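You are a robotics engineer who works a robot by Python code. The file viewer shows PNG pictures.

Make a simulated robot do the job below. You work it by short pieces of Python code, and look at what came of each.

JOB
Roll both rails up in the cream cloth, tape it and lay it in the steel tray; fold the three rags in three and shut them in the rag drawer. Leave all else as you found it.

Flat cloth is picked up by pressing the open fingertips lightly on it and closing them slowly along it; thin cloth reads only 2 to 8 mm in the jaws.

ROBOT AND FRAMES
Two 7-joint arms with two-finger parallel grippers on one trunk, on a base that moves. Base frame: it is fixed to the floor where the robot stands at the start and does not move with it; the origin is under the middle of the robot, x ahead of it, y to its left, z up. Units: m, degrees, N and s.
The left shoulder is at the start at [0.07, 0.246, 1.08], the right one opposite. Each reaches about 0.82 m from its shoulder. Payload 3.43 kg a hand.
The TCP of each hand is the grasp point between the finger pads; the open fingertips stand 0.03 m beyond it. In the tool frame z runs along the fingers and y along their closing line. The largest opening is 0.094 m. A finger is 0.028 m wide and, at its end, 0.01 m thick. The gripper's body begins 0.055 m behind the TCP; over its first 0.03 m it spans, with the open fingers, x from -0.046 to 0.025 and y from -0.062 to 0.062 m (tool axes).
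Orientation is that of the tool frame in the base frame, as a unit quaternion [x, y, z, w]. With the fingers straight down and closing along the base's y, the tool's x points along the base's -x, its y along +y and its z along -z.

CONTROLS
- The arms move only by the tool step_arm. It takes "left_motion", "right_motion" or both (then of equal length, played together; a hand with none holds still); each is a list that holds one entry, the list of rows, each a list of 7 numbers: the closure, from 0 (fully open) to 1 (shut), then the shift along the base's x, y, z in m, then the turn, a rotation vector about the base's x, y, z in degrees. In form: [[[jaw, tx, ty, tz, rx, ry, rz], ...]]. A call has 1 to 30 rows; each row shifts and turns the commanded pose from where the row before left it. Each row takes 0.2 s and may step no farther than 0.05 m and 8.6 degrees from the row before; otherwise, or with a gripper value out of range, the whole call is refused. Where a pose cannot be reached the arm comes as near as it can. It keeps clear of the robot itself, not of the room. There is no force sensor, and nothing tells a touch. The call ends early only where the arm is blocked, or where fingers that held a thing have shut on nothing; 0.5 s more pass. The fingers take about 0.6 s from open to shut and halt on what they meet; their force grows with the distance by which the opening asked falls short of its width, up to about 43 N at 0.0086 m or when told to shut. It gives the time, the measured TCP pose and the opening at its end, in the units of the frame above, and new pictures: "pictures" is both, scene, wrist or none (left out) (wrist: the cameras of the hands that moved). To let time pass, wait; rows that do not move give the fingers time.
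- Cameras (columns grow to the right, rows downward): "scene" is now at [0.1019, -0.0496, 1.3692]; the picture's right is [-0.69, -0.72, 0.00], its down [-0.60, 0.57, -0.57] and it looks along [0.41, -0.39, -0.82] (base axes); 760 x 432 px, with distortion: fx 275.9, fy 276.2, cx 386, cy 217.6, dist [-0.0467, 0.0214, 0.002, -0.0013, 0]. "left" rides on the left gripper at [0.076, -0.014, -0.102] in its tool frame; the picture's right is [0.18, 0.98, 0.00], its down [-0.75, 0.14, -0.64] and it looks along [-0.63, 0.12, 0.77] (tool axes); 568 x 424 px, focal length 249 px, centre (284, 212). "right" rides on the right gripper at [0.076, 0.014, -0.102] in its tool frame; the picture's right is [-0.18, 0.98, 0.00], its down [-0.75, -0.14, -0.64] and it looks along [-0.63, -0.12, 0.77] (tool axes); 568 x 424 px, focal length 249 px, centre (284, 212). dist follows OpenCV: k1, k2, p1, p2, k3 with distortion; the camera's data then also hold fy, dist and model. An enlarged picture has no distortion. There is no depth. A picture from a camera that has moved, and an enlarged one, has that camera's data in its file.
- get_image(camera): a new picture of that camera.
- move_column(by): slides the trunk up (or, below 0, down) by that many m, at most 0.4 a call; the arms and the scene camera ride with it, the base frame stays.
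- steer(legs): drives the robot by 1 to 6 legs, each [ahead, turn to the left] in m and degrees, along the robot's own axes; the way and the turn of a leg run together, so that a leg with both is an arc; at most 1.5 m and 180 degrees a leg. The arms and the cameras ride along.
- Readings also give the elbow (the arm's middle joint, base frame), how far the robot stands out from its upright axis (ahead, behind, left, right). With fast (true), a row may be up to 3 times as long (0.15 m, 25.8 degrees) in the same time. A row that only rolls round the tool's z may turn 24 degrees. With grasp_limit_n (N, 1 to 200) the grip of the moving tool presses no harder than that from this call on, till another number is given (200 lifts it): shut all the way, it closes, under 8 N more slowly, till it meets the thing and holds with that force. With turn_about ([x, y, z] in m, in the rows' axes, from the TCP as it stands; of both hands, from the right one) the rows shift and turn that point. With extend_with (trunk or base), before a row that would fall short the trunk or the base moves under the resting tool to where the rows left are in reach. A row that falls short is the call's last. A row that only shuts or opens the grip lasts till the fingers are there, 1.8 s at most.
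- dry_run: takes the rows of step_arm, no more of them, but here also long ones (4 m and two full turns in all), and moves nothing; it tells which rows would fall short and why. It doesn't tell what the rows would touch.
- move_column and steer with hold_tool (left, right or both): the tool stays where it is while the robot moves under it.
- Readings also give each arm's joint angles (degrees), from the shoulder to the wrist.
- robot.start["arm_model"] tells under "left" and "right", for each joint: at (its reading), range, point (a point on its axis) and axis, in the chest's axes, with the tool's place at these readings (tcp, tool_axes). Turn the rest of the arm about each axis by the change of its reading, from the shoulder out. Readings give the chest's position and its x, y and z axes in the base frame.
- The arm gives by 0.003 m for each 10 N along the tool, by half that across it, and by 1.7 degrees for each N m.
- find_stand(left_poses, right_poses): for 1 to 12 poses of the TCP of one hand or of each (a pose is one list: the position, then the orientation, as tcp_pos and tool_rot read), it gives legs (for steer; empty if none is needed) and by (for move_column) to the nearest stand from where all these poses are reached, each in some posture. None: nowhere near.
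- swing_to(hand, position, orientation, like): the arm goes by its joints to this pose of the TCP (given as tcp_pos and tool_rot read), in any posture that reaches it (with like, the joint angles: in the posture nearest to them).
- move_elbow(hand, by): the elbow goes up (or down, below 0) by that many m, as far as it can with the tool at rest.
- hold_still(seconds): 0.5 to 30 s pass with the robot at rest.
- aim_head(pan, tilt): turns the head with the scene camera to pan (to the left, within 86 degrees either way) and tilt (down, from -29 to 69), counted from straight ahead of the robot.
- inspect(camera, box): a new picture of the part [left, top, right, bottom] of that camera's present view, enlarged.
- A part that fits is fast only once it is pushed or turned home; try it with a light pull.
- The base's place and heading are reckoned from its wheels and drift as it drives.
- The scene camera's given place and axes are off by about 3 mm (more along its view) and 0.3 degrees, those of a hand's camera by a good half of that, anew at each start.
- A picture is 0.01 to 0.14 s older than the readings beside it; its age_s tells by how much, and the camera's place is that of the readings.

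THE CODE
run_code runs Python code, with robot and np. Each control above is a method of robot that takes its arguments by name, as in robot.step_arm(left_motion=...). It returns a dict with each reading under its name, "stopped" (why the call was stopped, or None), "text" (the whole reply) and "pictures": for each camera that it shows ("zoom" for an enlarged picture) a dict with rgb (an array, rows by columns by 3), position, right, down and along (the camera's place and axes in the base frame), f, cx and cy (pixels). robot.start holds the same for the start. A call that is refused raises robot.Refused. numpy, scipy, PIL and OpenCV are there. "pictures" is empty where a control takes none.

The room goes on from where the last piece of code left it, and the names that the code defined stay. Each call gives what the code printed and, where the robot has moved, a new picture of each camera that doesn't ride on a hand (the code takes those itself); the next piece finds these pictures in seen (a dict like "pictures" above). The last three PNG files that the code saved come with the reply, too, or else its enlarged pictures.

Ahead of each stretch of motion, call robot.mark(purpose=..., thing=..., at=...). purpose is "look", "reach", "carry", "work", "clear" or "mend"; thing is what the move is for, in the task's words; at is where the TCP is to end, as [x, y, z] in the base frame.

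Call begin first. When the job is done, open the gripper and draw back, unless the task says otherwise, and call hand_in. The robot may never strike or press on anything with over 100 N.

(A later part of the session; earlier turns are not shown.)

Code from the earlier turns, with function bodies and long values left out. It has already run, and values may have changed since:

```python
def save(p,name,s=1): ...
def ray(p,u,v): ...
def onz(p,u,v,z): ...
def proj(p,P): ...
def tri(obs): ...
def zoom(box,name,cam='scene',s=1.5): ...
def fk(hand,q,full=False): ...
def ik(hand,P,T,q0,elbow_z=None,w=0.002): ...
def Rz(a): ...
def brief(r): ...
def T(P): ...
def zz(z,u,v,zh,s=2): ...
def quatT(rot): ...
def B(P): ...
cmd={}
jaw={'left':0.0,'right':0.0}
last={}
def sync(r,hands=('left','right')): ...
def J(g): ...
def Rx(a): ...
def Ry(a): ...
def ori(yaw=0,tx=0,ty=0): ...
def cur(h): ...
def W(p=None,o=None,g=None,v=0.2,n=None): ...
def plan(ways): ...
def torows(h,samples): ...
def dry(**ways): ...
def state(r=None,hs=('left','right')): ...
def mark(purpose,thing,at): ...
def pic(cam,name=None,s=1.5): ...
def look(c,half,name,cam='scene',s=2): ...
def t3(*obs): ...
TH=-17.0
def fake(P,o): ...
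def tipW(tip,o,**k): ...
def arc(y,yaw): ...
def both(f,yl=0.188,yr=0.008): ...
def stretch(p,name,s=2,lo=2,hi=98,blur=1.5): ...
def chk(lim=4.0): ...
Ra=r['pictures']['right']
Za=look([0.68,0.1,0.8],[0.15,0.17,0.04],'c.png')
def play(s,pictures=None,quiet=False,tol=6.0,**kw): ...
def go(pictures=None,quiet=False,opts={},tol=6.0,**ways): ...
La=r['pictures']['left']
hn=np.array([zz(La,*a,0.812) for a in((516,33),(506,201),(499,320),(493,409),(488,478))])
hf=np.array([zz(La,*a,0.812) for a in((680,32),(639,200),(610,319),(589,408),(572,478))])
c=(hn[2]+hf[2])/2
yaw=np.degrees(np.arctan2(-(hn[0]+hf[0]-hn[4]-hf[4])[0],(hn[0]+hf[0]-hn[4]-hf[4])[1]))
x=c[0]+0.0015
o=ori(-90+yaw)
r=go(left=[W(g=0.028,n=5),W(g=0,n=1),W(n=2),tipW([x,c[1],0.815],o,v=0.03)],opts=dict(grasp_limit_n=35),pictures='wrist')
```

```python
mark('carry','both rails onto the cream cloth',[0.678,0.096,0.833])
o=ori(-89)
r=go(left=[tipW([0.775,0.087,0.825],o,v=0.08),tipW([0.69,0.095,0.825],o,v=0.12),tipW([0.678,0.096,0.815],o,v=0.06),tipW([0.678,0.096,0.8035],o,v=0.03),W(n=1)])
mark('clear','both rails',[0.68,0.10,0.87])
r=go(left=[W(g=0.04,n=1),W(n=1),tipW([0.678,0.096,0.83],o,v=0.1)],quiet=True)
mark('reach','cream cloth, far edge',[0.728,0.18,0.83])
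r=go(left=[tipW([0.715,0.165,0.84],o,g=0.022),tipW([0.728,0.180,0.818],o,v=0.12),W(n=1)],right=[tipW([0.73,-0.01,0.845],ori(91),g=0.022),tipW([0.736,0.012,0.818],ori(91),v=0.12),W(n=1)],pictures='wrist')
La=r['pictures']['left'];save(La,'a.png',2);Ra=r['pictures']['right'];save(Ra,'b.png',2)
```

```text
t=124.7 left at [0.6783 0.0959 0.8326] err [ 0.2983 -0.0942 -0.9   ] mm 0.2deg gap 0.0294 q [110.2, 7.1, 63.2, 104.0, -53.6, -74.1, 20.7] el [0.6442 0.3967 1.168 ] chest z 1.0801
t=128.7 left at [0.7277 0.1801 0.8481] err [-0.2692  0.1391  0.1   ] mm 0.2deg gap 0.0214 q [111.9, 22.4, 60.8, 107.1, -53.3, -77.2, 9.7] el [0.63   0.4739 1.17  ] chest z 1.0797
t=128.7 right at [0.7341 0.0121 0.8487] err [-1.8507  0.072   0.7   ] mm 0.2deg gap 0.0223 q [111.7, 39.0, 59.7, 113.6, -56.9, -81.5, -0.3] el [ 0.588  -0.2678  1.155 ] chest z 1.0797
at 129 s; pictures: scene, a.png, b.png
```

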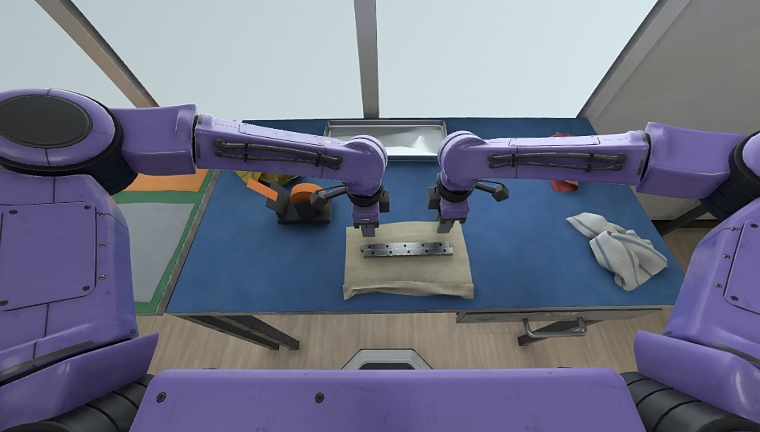

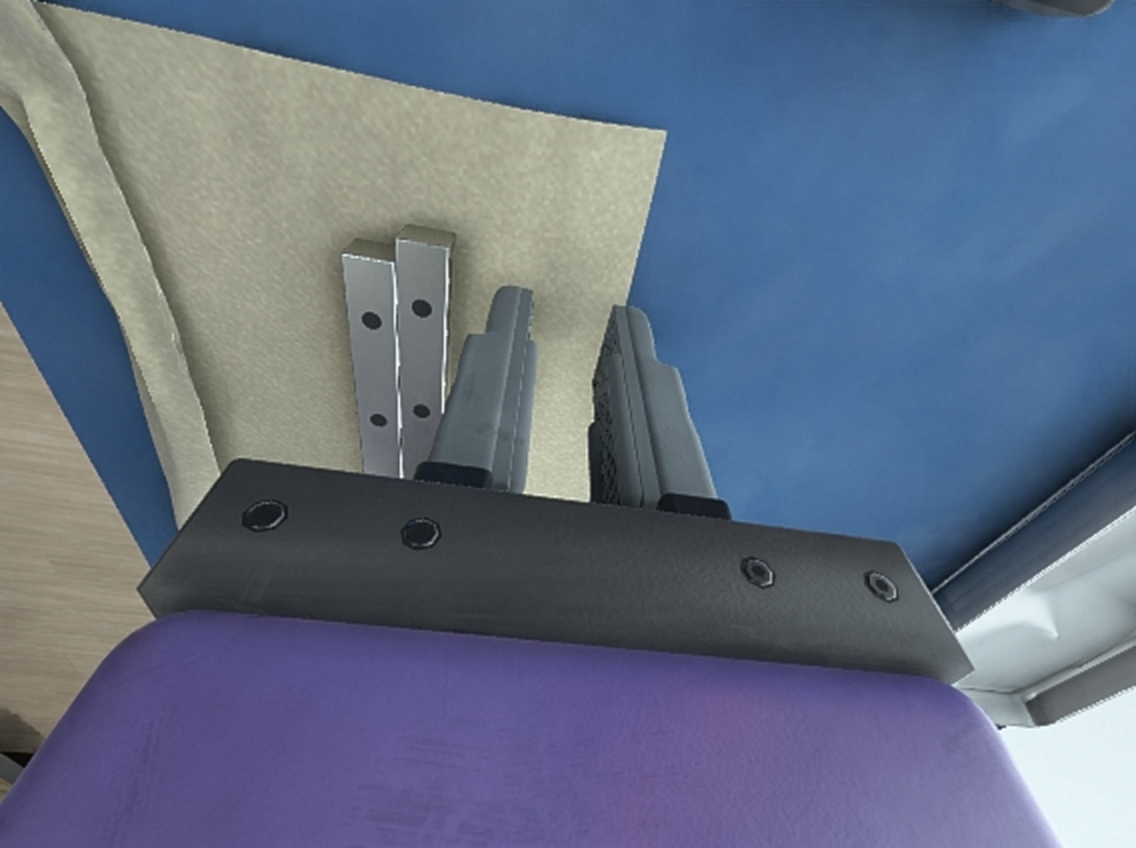

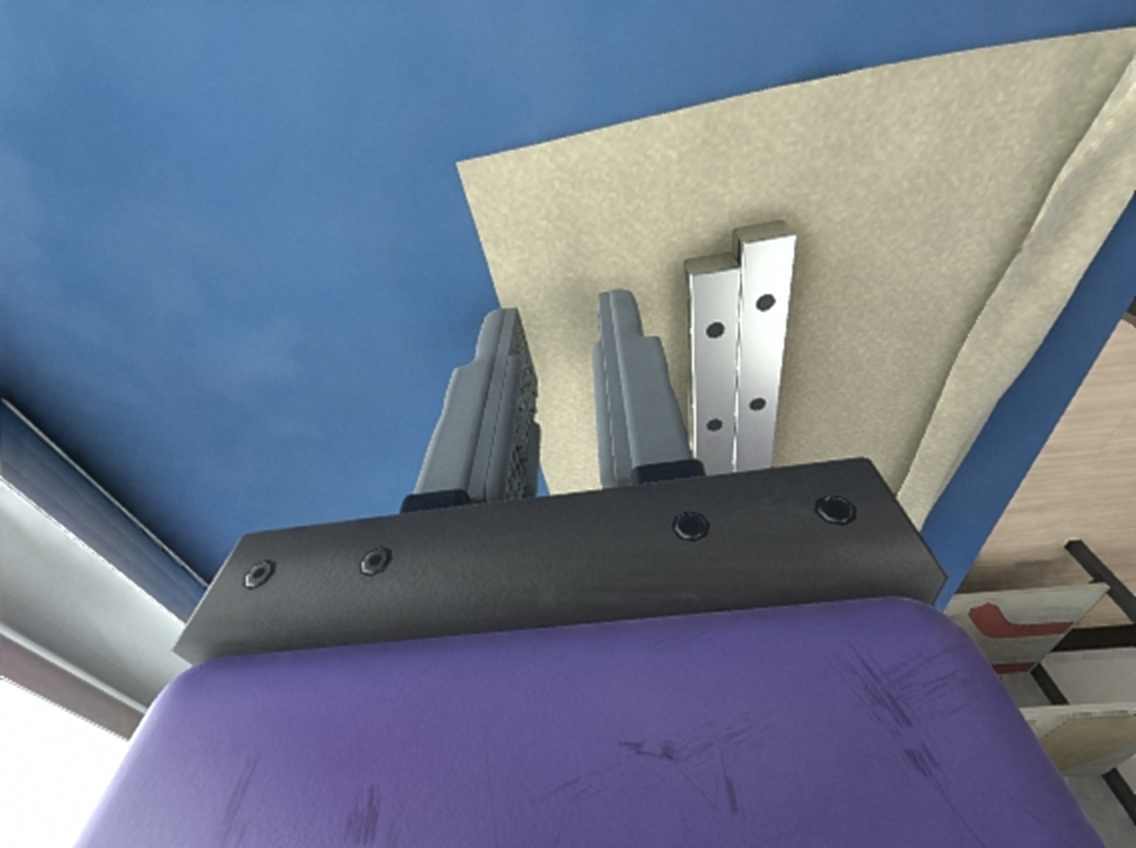

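```python
el=zz(La,628,300,0.801);er=zz(Ra,499,305,0.801);print(el,er,zz(La,421,308,0.813),zz(La,371,320,0.813),zz(Ra,715,330,0.813),zz(Ra,765,301,0.813))
oL,oR=ori(-89),ori(91)
xl=el[0]-0.006-0.011;xr=er[0]-0.006-0.011+0.0015
r=go(left=[tipW([xl,0.18,0.7995],oL,v=0.04),W(n=1)],right=[tipW([xr,0.012,0.7992],oR,v=0.04),W(n=1)],tol=4)
mark('work','cream cloth: inner flap over the rails',[0.675,0.18,0.85])
r=go(left=[tipW([xl-0.009,0.18,0.7995],oL,g=0,n=5),W(n=2),tipW([xl-0.010,0.18,0.815],oL,v=0.05)],right=[tipW([xr-0.009,0.012,0.7992],oR,g=0,n=5),W(n=2),tipW([xr-0.010,0.012,0.815],oR,v=0.05)],pictures='wrist',opts=dict(grasp_limit_n=20))
La=r['pictures']['left'];save(La,'a.png',1.5);Ra=r['pictures']['right'];save(Ra,'b.png',1.5)
```

```text
[0.745  0.1902 0.801 ] [0.7572 0.0064 0.801 ] [0.6818 0.1805 0.813 ] [0.6668 0.1733 0.813 ] [0.6899 0.0202 0.813 ] [0.6754 0.0127 0.813 ]
t=129.8 left at [0.728  0.1799 0.8316] err [-0.0289 -0.0893  2.1   ] mm 0.1deg gap 0.0216 q [109.1, 22.1, 60.8, 106.5, -56.4, -76.3, 10.2] el [0.6347 0.4722 1.158 ] chest z 1.0803
t=129.8 right at [0.7394 0.0121 0.831 ] err [-2.3253  0.0994  1.8   ] mm 0.2deg gap 0.0225 q [109.2, 38.0, 59.0, 111.8, -59.5, -79.5, -1.3] el [ 0.5938 -0.2629  1.146 ] chest z 1.0803
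t=132.3 left at [0.7179 0.1794 0.8452] err [-0.1316 -0.5638  0.2   ] mm 0.3deg gap 0.0019 q [111.9, 22.5, 61.0, 109.1, -54.5, -77.2, 11.9] el [0.63   0.4739 1.169 ] chest z 1.0788
t=132.3 right at [0.7301 0.0117 0.8456] err [-1.6045 -0.3325  0.6   ] mm 0.5deg gap 0.0019 q [111.4, 39.4, 59.7, 114.3, -57.2, -81.6, 0.0] el [ 0.5873 -0.269   1.152 ] chest z 1.0788
at 132 s; pictures: scene, a.png, b.png
```

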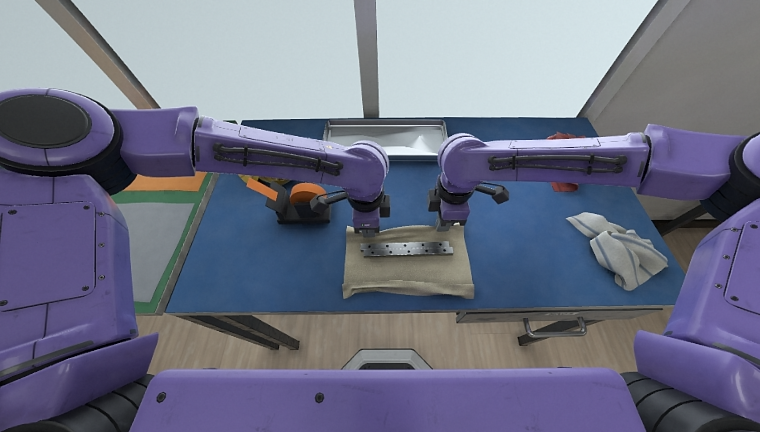

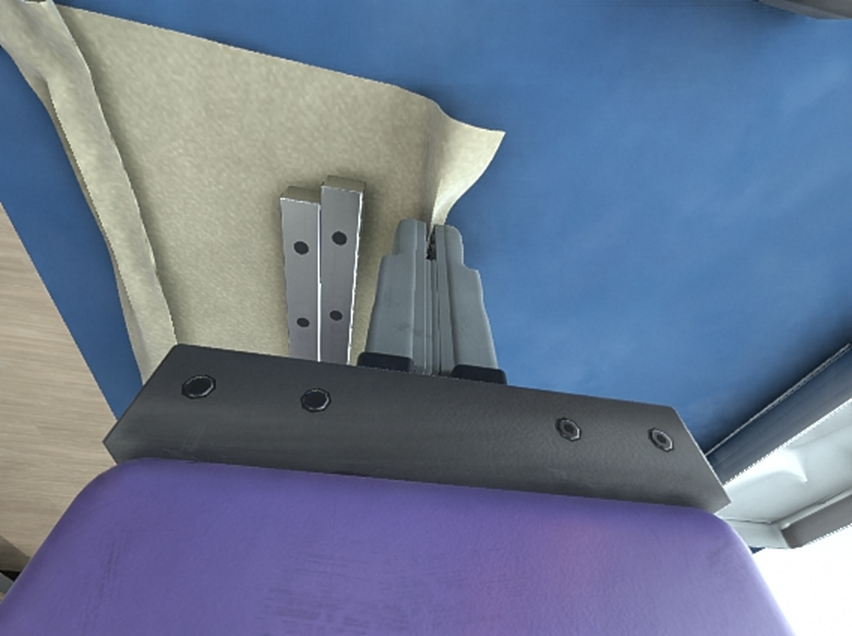

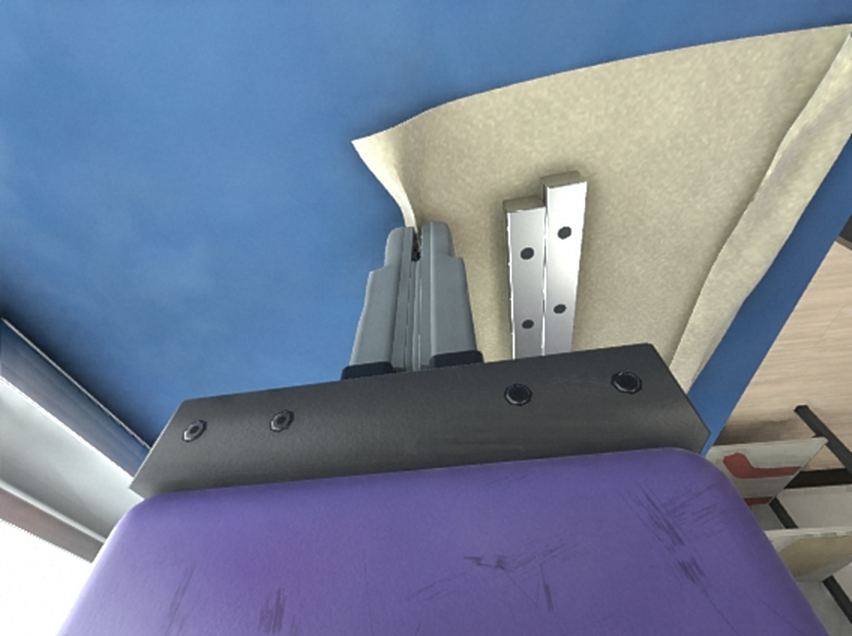

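```python
def lr(fl,fr=None): return dict(left=fl(0.18,oL,0),right=(fr or fl)(0.012,oR,1))
path=[((0.708,0.822),(0.718,0.826)),((0.695,0.827),(0.70,0.834)),((0.683,0.824),(0.682,0.828)),((0.676,0.8175),(0.673,0.8175))]
r=go(**lr(lambda y,o,i:[tipW([p[i][0],y,p[i][1]],o,v=0.07) for p in path]+[W(n=1)]),pictures='wrist')
save(r['pictures']['left'],'a.png',1.5)
r=go(**lr(lambda y,o,i:[tipW([(0.674,0.672)[i],y,0.817],o,g=0.012,n=2),W(n=1),tipW([(0.672,0.670)[i],y,0.8155],o,n=1),tipW([0.648,y,0.815],o,v=0.035),tipW([0.642,y,0.835],o,v=0.1)]),pictures='wrist')
La=r['pictures']['left'];save(La,'b.png',1.5);Ra=r['pictures']['right'];save(Ra,'c.png',1.5)
```

```text
t=134.3 left at [0.6757 0.1797 0.8481] err [-0.3159 -0.2969  0.6   ] mm 0.5deg gap 0.0019 q [113.9, 23.6, 61.1, 117.6, -56.8, -75.9, 18.6] el [0.6251 0.4797 1.179 ] chest z 1.0801
t=134.3 right at [0.6712 0.0114 0.8484] err [-1.8157 -0.565   0.9   ] mm 0.5deg gap 0.0019 q [114.6, 43.4, 58.0, 126.9, -60.6, -80.5, 8.2] el [ 0.5724 -0.2851  1.161 ] chest z 1.0801
t=136.7 left at [0.6413 0.1801 0.8647] err [-0.7234  0.0589 -0.3   ] mm 0.2deg gap 0.0118 q [118.4, 24.1, 61.5, 124.1, -55.0, -74.8, 22.8] el [0.6159 0.4822 1.199 ] chest z 1.0801
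t=136.7 right at [0.6401 0.0113 0.8654] err [-1.9449 -0.671   0.4   ] mm 0.5deg gap 0.0118 q [119.2, 45.2, 57.3, 133.5, -58.7, -81.0, 12.0] el [ 0.5599 -0.2921  1.174 ] chest z 1.0801
at 137 s; pictures: scene, a.png, b.png, c.png
```

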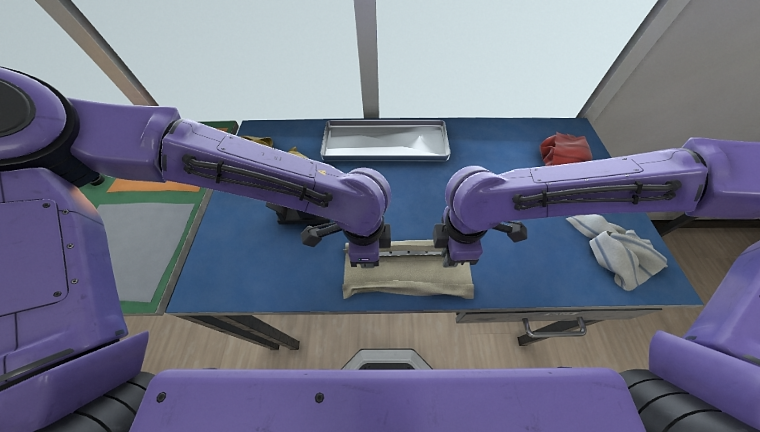

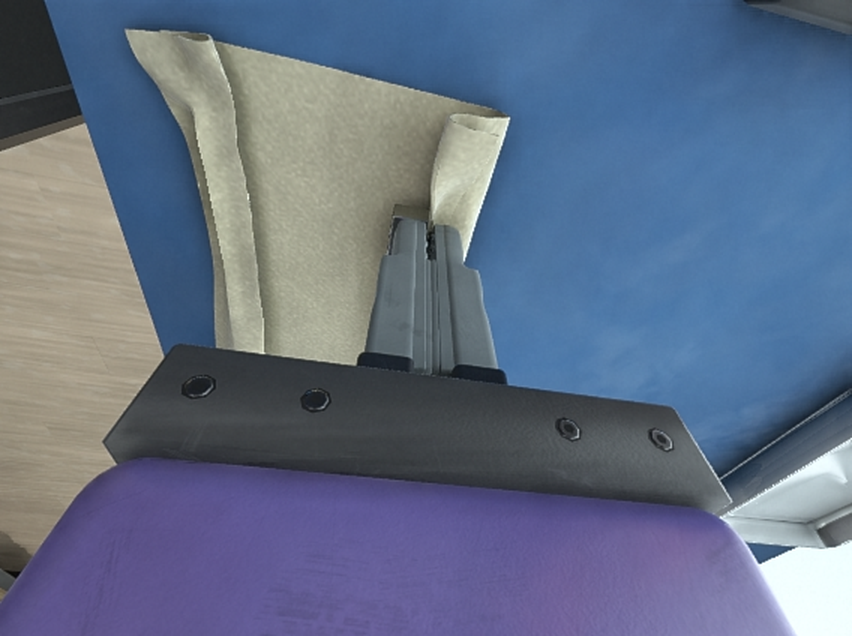

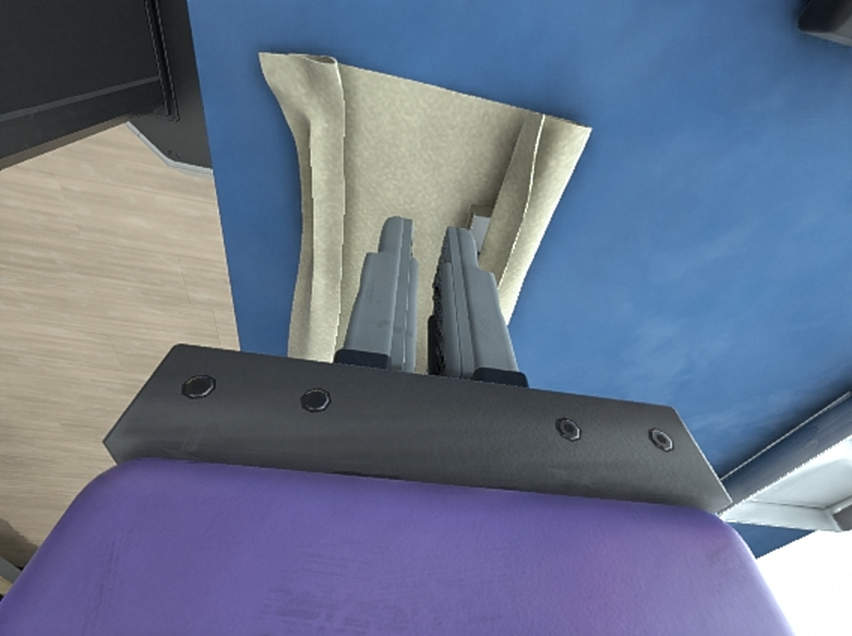

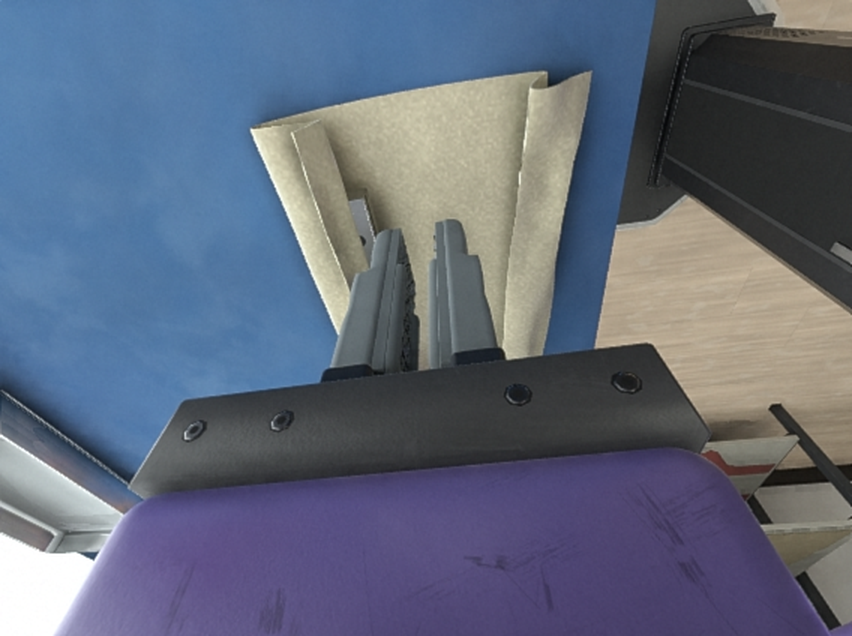

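```python
Za=look([0.645,0.1,0.8],[0.085,0.15,0.02],'a.png')
zl=robot.inspect(camera='left',box=[150,20,410,214])['pictures']['zoom'];save(zl,'b.png',2)
zr=robot.inspect(camera='right',box=[150,20,410,214])['pictures']['zoom'];save(zr,'c.png',2)
```

```text
at 137 s; pictures: a.png, b.png, c.png
```

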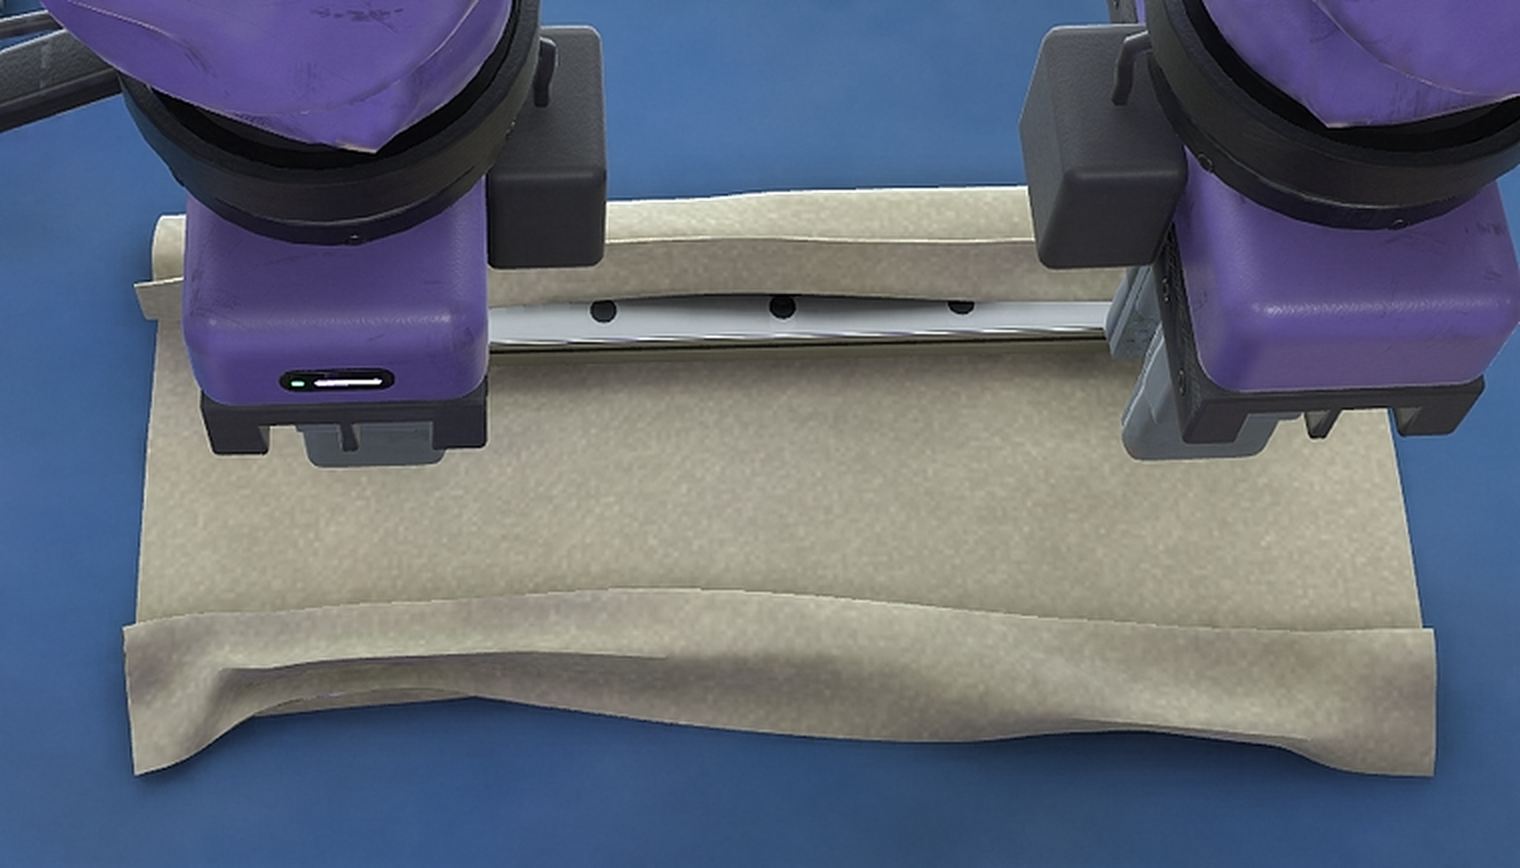

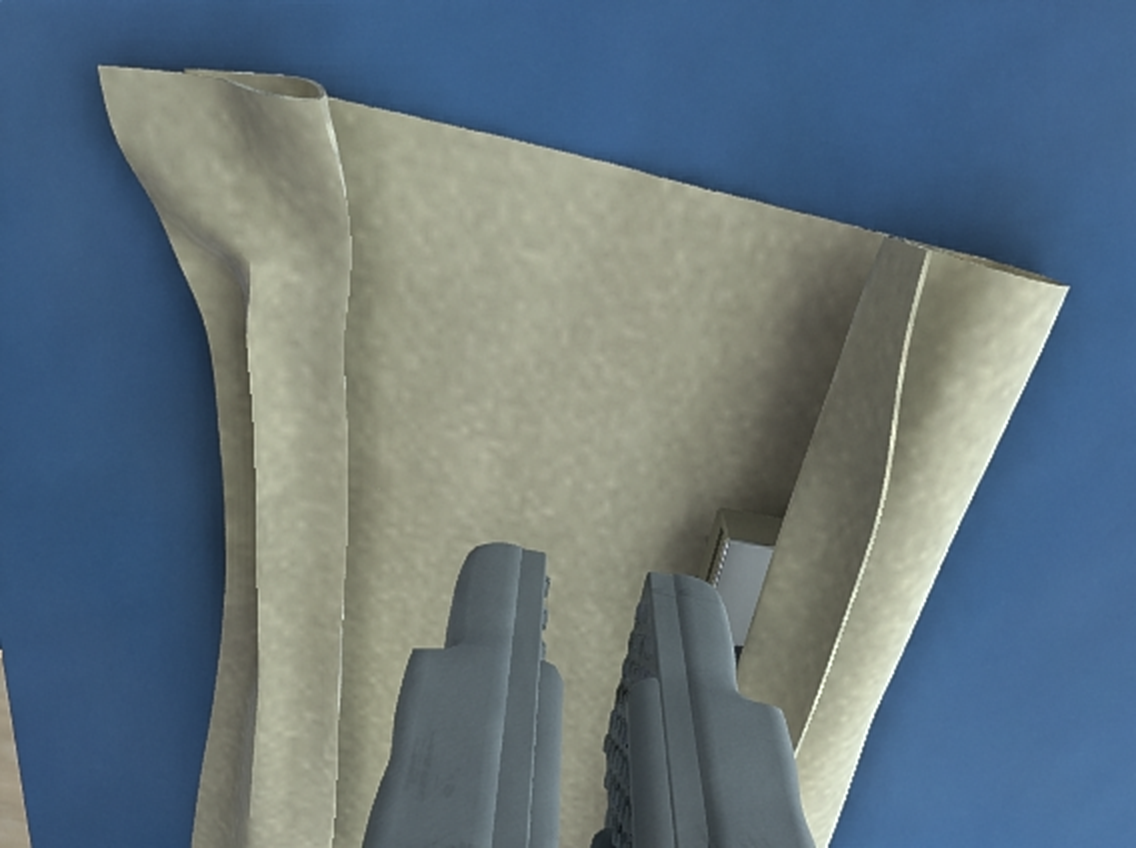

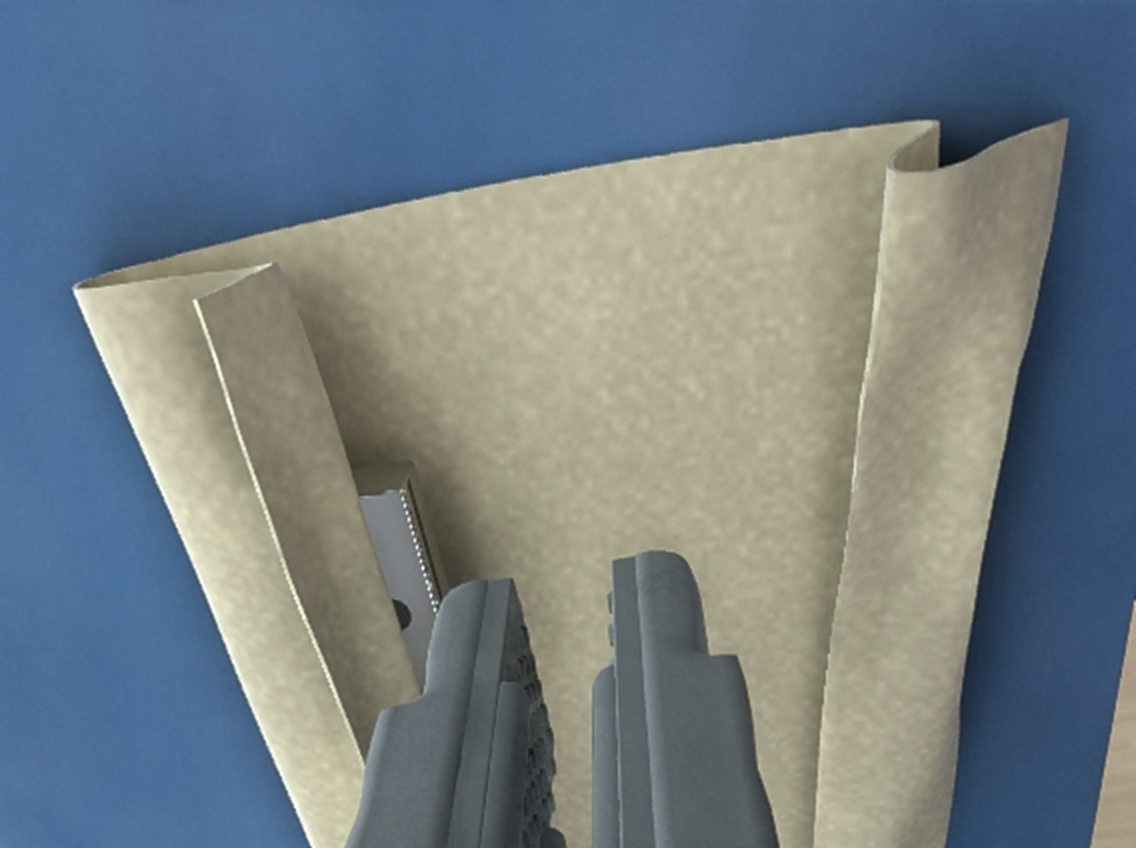

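```python
print('L corner',t3((zl,98,66),(Za,135,774)),'upper fold',t3((zl,325,95),(Za,124,628)),'lower',zz(zl,186,70,0.802))
print('R corner',t3((zr,1068,118),(Za,1434,776)),'upper fold',t3((zr,889,165),(Za,1434,630)),'lower',zz(zr,939,122,0.802))
print(zz(zl,98,66,0.802),zz(zl,150,185,0.802),zz(zr,1068,118,0.802),zz(zr,1030,330,0.802))
mark('reach','cream cloth, near corners',[0.58,0.213,0.83])
r=robot.move_column(by=0.08,hold_tool='both');sync(r);state(r)
oL,oR=ori(-90),ori(90)
wl=[tipW([0.585,0.21,0.835],oL,g=0.02),tipW([0.58,0.213,0.82],oL,v=0.08),W(n=1)];wr=[tipW([0.585,-0.02,0.835],oR,g=0.02),tipW([0.578,-0.022,0.82],oR,v=0.08),W(n=1)]
dry(left=wl,right=wr)
r=go(left=wl,right=wr,pictures='wrist')
La=r['pictures']['left'];save(La,'a.png',2);Ra=r['pictures']['right'];save(Ra,'b.png',2)
```

```text
L corner (array([0.5694, 0.2305, 0.8023]), [0.0026, 0.0026]) upper fold (array([0.5982, 0.234 , 0.8077]), [0.0025, 0.0025]) lower [0.5789 0.2346 0.802 ]
R corner (array([ 0.5685, -0.0373,  0.8   ]), [0.0018, 0.0018]) upper fold (array([ 0.5945, -0.0383,  0.8146]), [0.0017, 0.0017]) lower [ 0.5867 -0.0385  0.802 ]
[0.5682 0.2328 0.802 ] [0.5739 0.2209 0.802 ] [ 0.5704 -0.0363  0.802 ] [ 0.5727 -0.0109  0.802 ]
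t=138.4 left at [0.642  0.18   0.8645] err [0. 0. 0.] mm 0.0deg gap 0.0118 q [108.5, 20.2, 55.7, 120.8, -69.5, -68.1, 25.1] el [0.638  0.4648 1.232 ] chest z 1.1591
t=138.4 right at [0.6404 0.0115 0.8649] err [0. 0. 0.] mm 0.0deg gap 0.0118 q [107.4, 41.8, 53.1, 129.9, -75.0, -73.8, 13.7] el [ 0.5845 -0.2804  1.211 ] chest z 1.1591
dry 5 rows: every row is in reach
t=139.8 left at [0.5788 0.2134 0.8505] err [-1.1864  0.3511  0.5   ] mm 0.3deg gap 0.0197 q [109.5, 23.8, 50.7, 133.9, -80.6, -64.8, 34.6] el [0.6324 0.483  1.234 ] chest z 1.1598
t=139.8 right at [ 0.5775 -0.0221  0.8509] err [-0.4982 -0.1214  0.9   ] mm 0.3deg gap 0.0202 q [108.1, 51.0, 45.4, 142.5, -87.3, -73.9, 21.6] el [ 0.5536 -0.316   1.202 ] chest z 1.1598
at 140 s; pictures: scene, a.png, b.png
```

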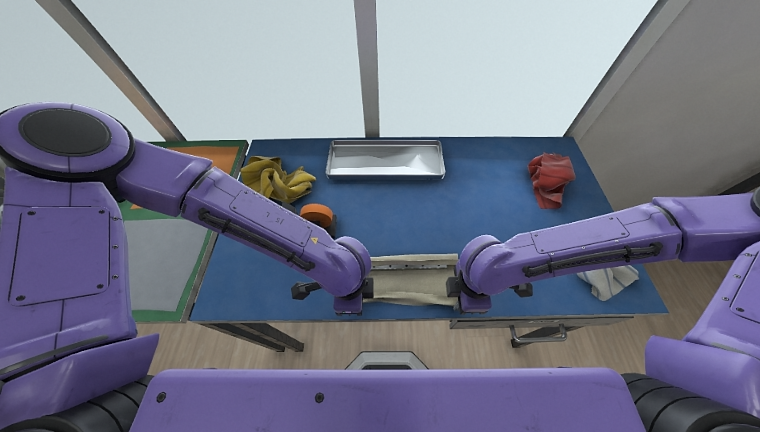

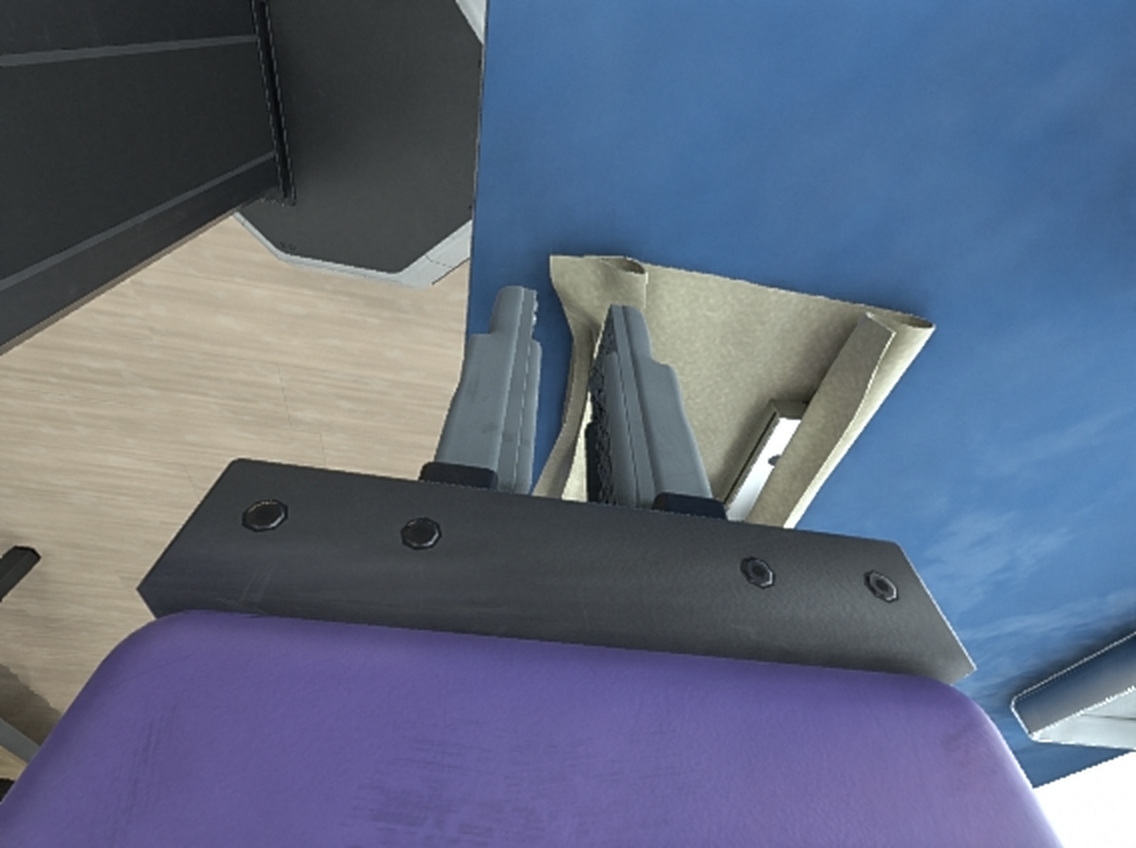

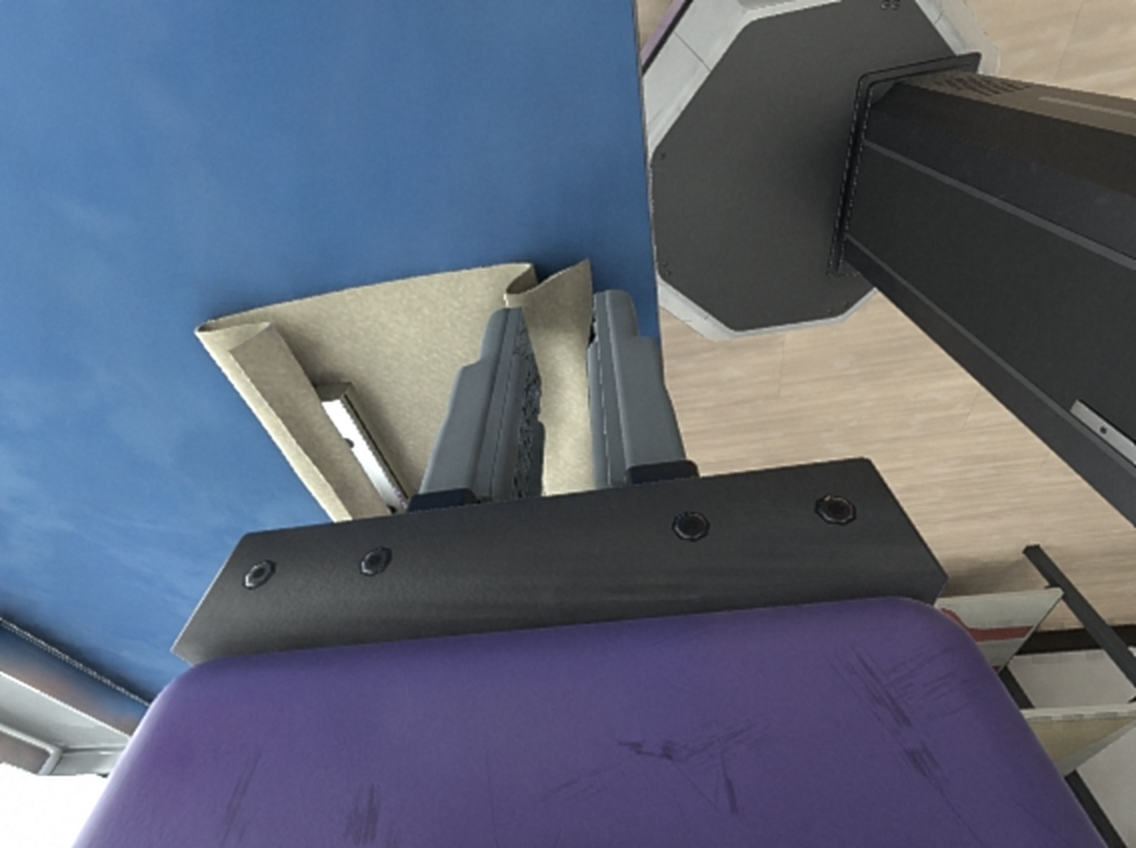

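```python
print('ridge',t3((zl,248,262),(Za,222,670)))
mark('work','cream cloth: pinch the near edge',[0.585,0.205,0.836])
r=go(left=[tipW([0.586,0.205,0.815],oL,v=0.05),tipW([0.586,0.205,0.8045],oL,v=0.04),W(n=1)],right=[tipW([0.5795,-0.022,0.812],oR,g=0.017,v=0.05),tipW([0.5795,-0.022,0.8005],oR,v=0.04),W(n=1)],tol=4.5)
r=go(left=[tipW([0.589,0.205,0.8045],oL,g=0,n=4),W(n=2),tipW([0.588,0.205,0.825],oL,v=0.05)],right=[tipW([0.587,-0.022,0.8005],oR,g=0,n=4),W(n=2),tipW([0.586,-0.022,0.825],oR,v=0.05)],pictures='wrist',opts=dict(grasp_limit_n=20))
La=r['pictures']['left'];save(La,'a.png',1.5);Ra=r['pictures']['right'];save(Ra,'b.png',1.5)
Za=look([0.63,0.1,0.8],[0.085,0.15,0.02],'c.png',s=1.5)
```

```text
ridge (array([0.5891, 0.2131, 0.8066]), [0.0026, 0.0026])
t=141.0 left at [0.5861 0.2045 0.8353] err [ 0.1204 -0.4993  0.8   ] mm 0.2deg gap 0.0197 q [107.2, 21.2, 50.2, 130.4, -82.0, -63.7, 34.3] el [0.6394 0.4705 1.224 ] chest z 1.1598
t=141.0 right at [ 0.5794 -0.0221  0.8318] err [-0.1307 -0.0733  1.3   ] mm 0.2deg gap 0.017 q [105.2, 49.3, 44.4, 140.4, -91.2, -71.9, 22.0] el [ 0.5613 -0.3105  1.193 ] chest z 1.1598
t=143.2 left at [0.5875 0.2054 0.8553] err [-0.4664  0.3511  0.3   ] mm 0.3deg gap 0.0017 q [109.3, 23.1, 52.0, 132.1, -78.9, -65.4, 33.4] el [0.6336 0.4792 1.235 ] chest z 1.1614
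t=143.2 right at [ 0.5853 -0.0218  0.8561] err [-0.7412  0.1588  1.1   ] mm 0.3deg gap 0.0017 q [108.5, 51.0, 46.2, 141.6, -85.6, -74.3, 20.3] el [ 0.5536 -0.316   1.205 ] chest z 1.1614
at 143 s; pictures: scene, a.png, b.png, c.png
```

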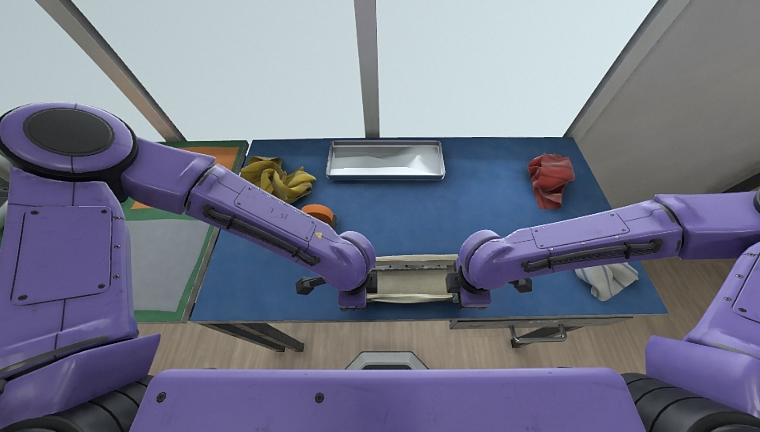

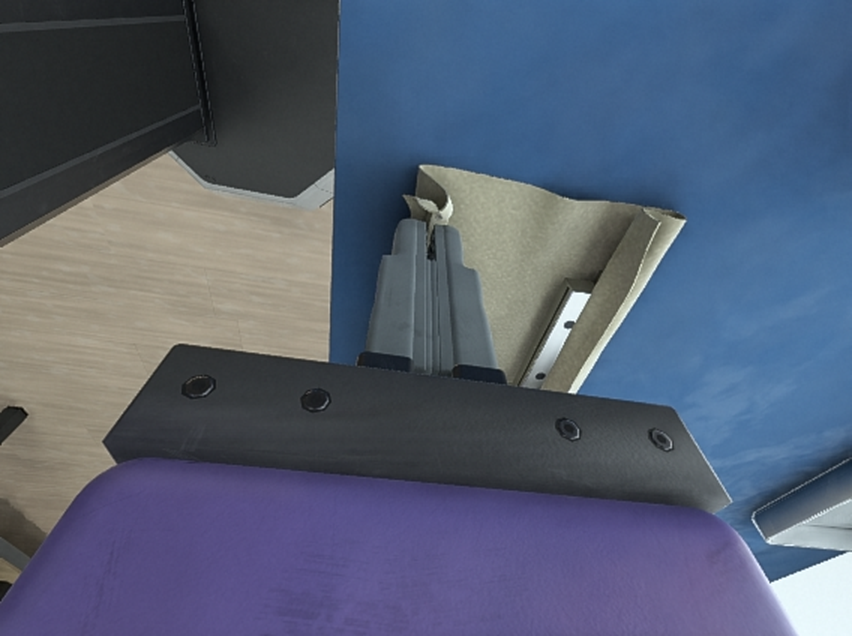

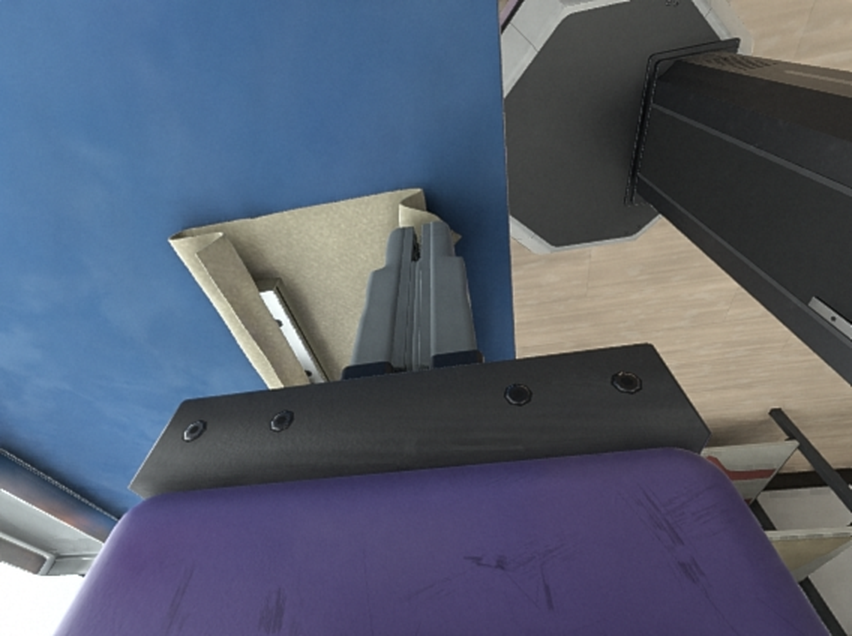

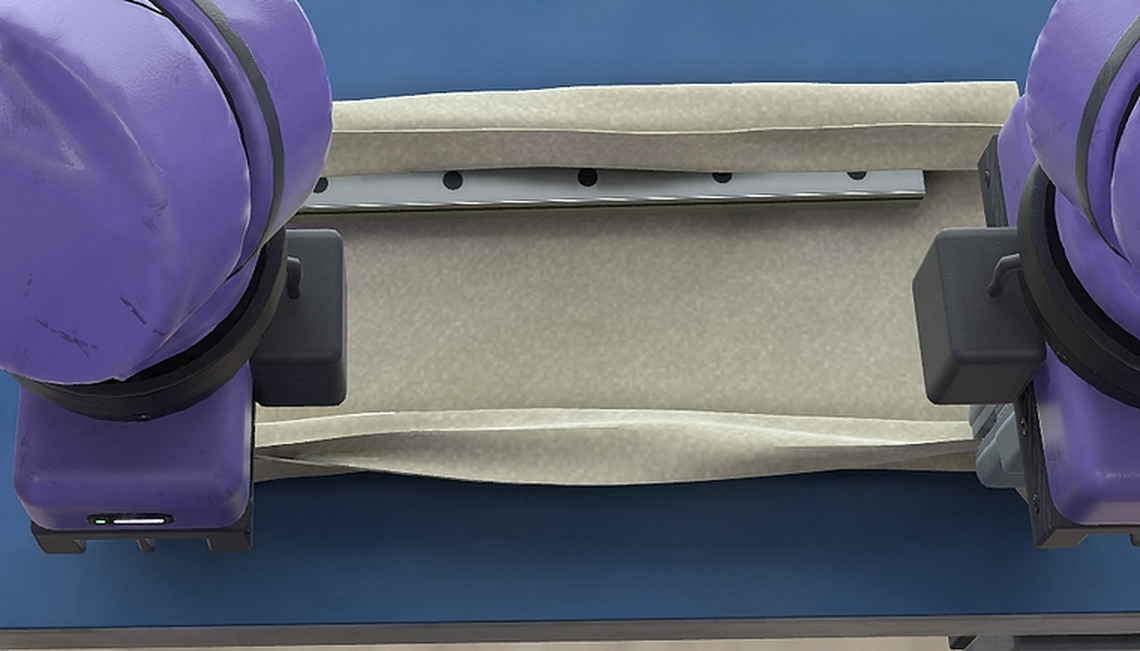

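```python
mark('work','cream cloth: wrap over the rails',[0.76,0.205,0.845])
def two(f): return dict(left=f(0.205,oL,0),right=f(-0.022,oR,1))
r=go(**two(lambda y,o,i:[tipW([x,y,z],o,v=0.1) for x,z in((0.606,0.85),(0.635,0.869),(0.66,0.874))]),pictures='wrist')
La=r['pictures']['left'];save(La,'a.png',1.5);Ra=r['pictures']['right'];save(Ra,'b.png',1.5)
Za=look([0.65,0.1,0.8],[0.085,0.16,0.06],'c.png',s=1.5)
```

```text
t=144.9 left at [0.6602 0.2056 0.9045] err [0.2322 0.6177 0.5   ] mm 0.4deg gap 0.0017 q [113.7, 27.7, 56.9, 122.9, -62.8, -71.7, 17.6] el [0.62   0.5001 1.253 ] chest z 1.1599
t=144.9 right at [ 0.6599 -0.0218  0.9047] err [-0.0873  0.1866  0.7   ] mm 0.2deg gap 0.0017 q [114.9, 49.7, 52.4, 130.9, -67.3, -78.1, 7.3] el [ 0.5518 -0.3102  1.23  ] chest z 1.1599
at 145 s; pictures: scene, a.png, b.png, c.png
```

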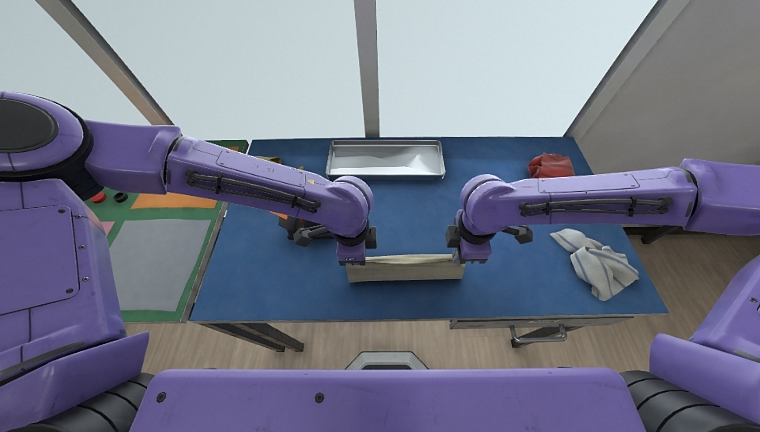

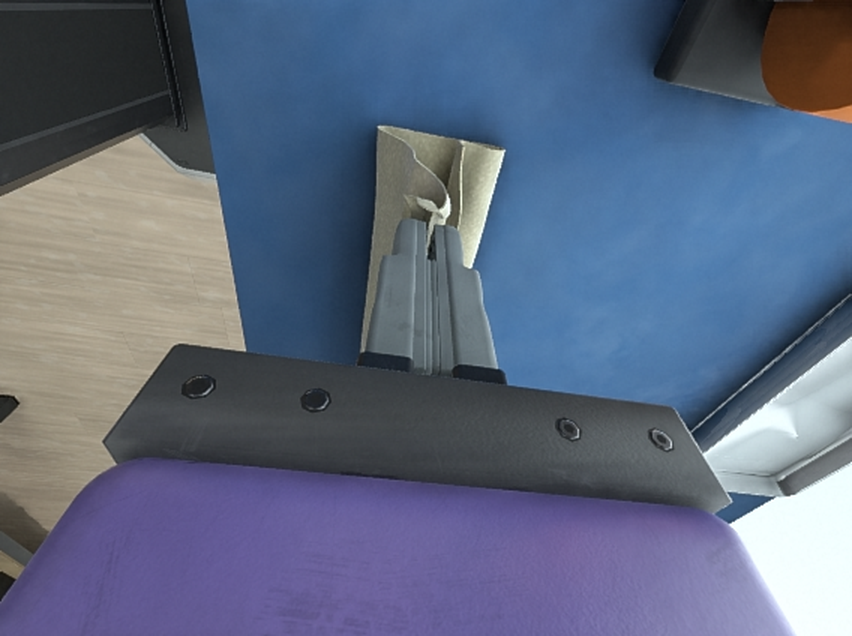

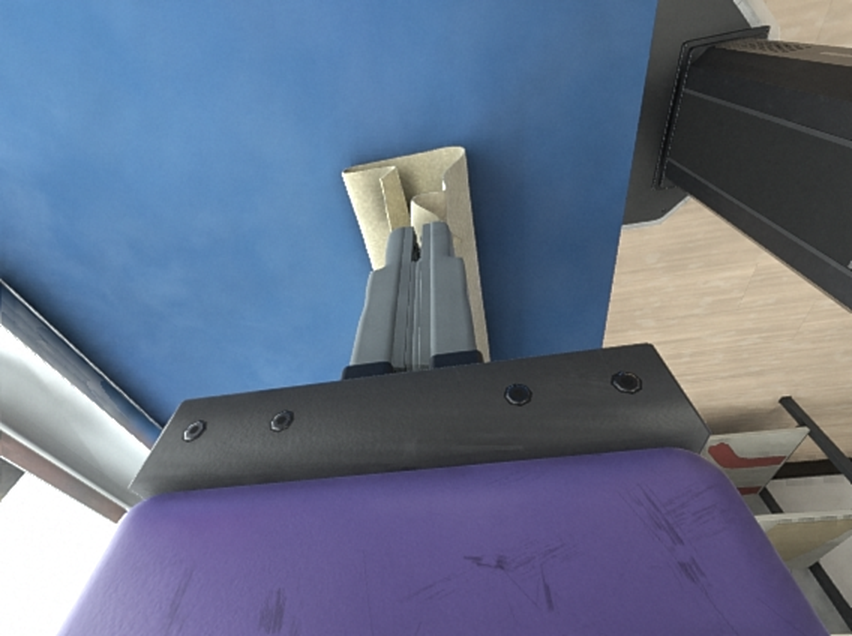

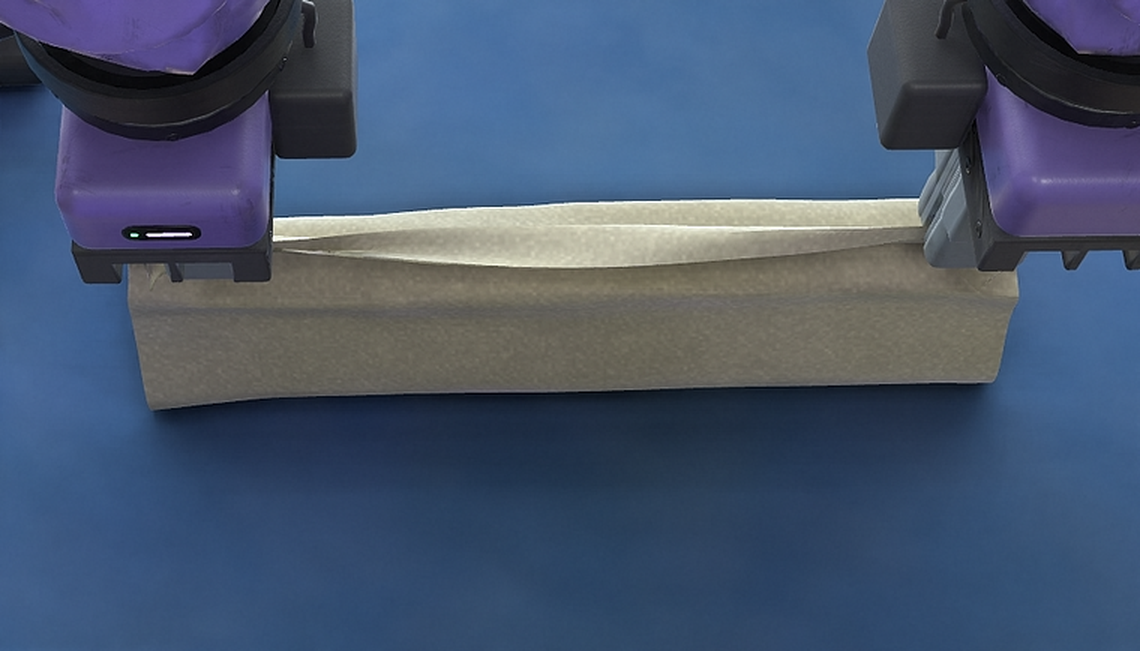

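```python
r=go(**two(lambda y,o,i:[tipW([x+0.003*i,y,z],o,v=0.1) for x,z in((0.69,0.885),(0.72,0.868),(0.738,0.845),(0.744,0.822))]),pictures='wrist')
La=r['pictures']['left'];save(La,'a.png',1.5);Ra=r['pictures']['right'];save(Ra,'b.png',1.5)
Za=look([0.70,0.1,0.8],[0.085,0.16,0.03],'c.png')
```

```text
t=147.3 left at [0.7434 0.2052 0.8525] err [-0.6156  0.2113  0.5   ] mm 0.3deg gap 0.0017 q [103.3, 23.5, 56.3, 103.2, -63.9, -70.2, 4.2] el [0.6396 0.48   1.207 ] chest z 1.1595
t=147.3 right at [ 0.7467 -0.0219  0.8522] err [-0.2586  0.0677  0.2   ] mm 0.1deg gap 0.0017 q [103.8, 40.7, 54.7, 109.3, -68.1, -72.8, -5.3] el [ 0.5913 -0.2751  1.199 ] chest z 1.1595
at 147 s; pictures: scene, a.png, b.png, c.png
```

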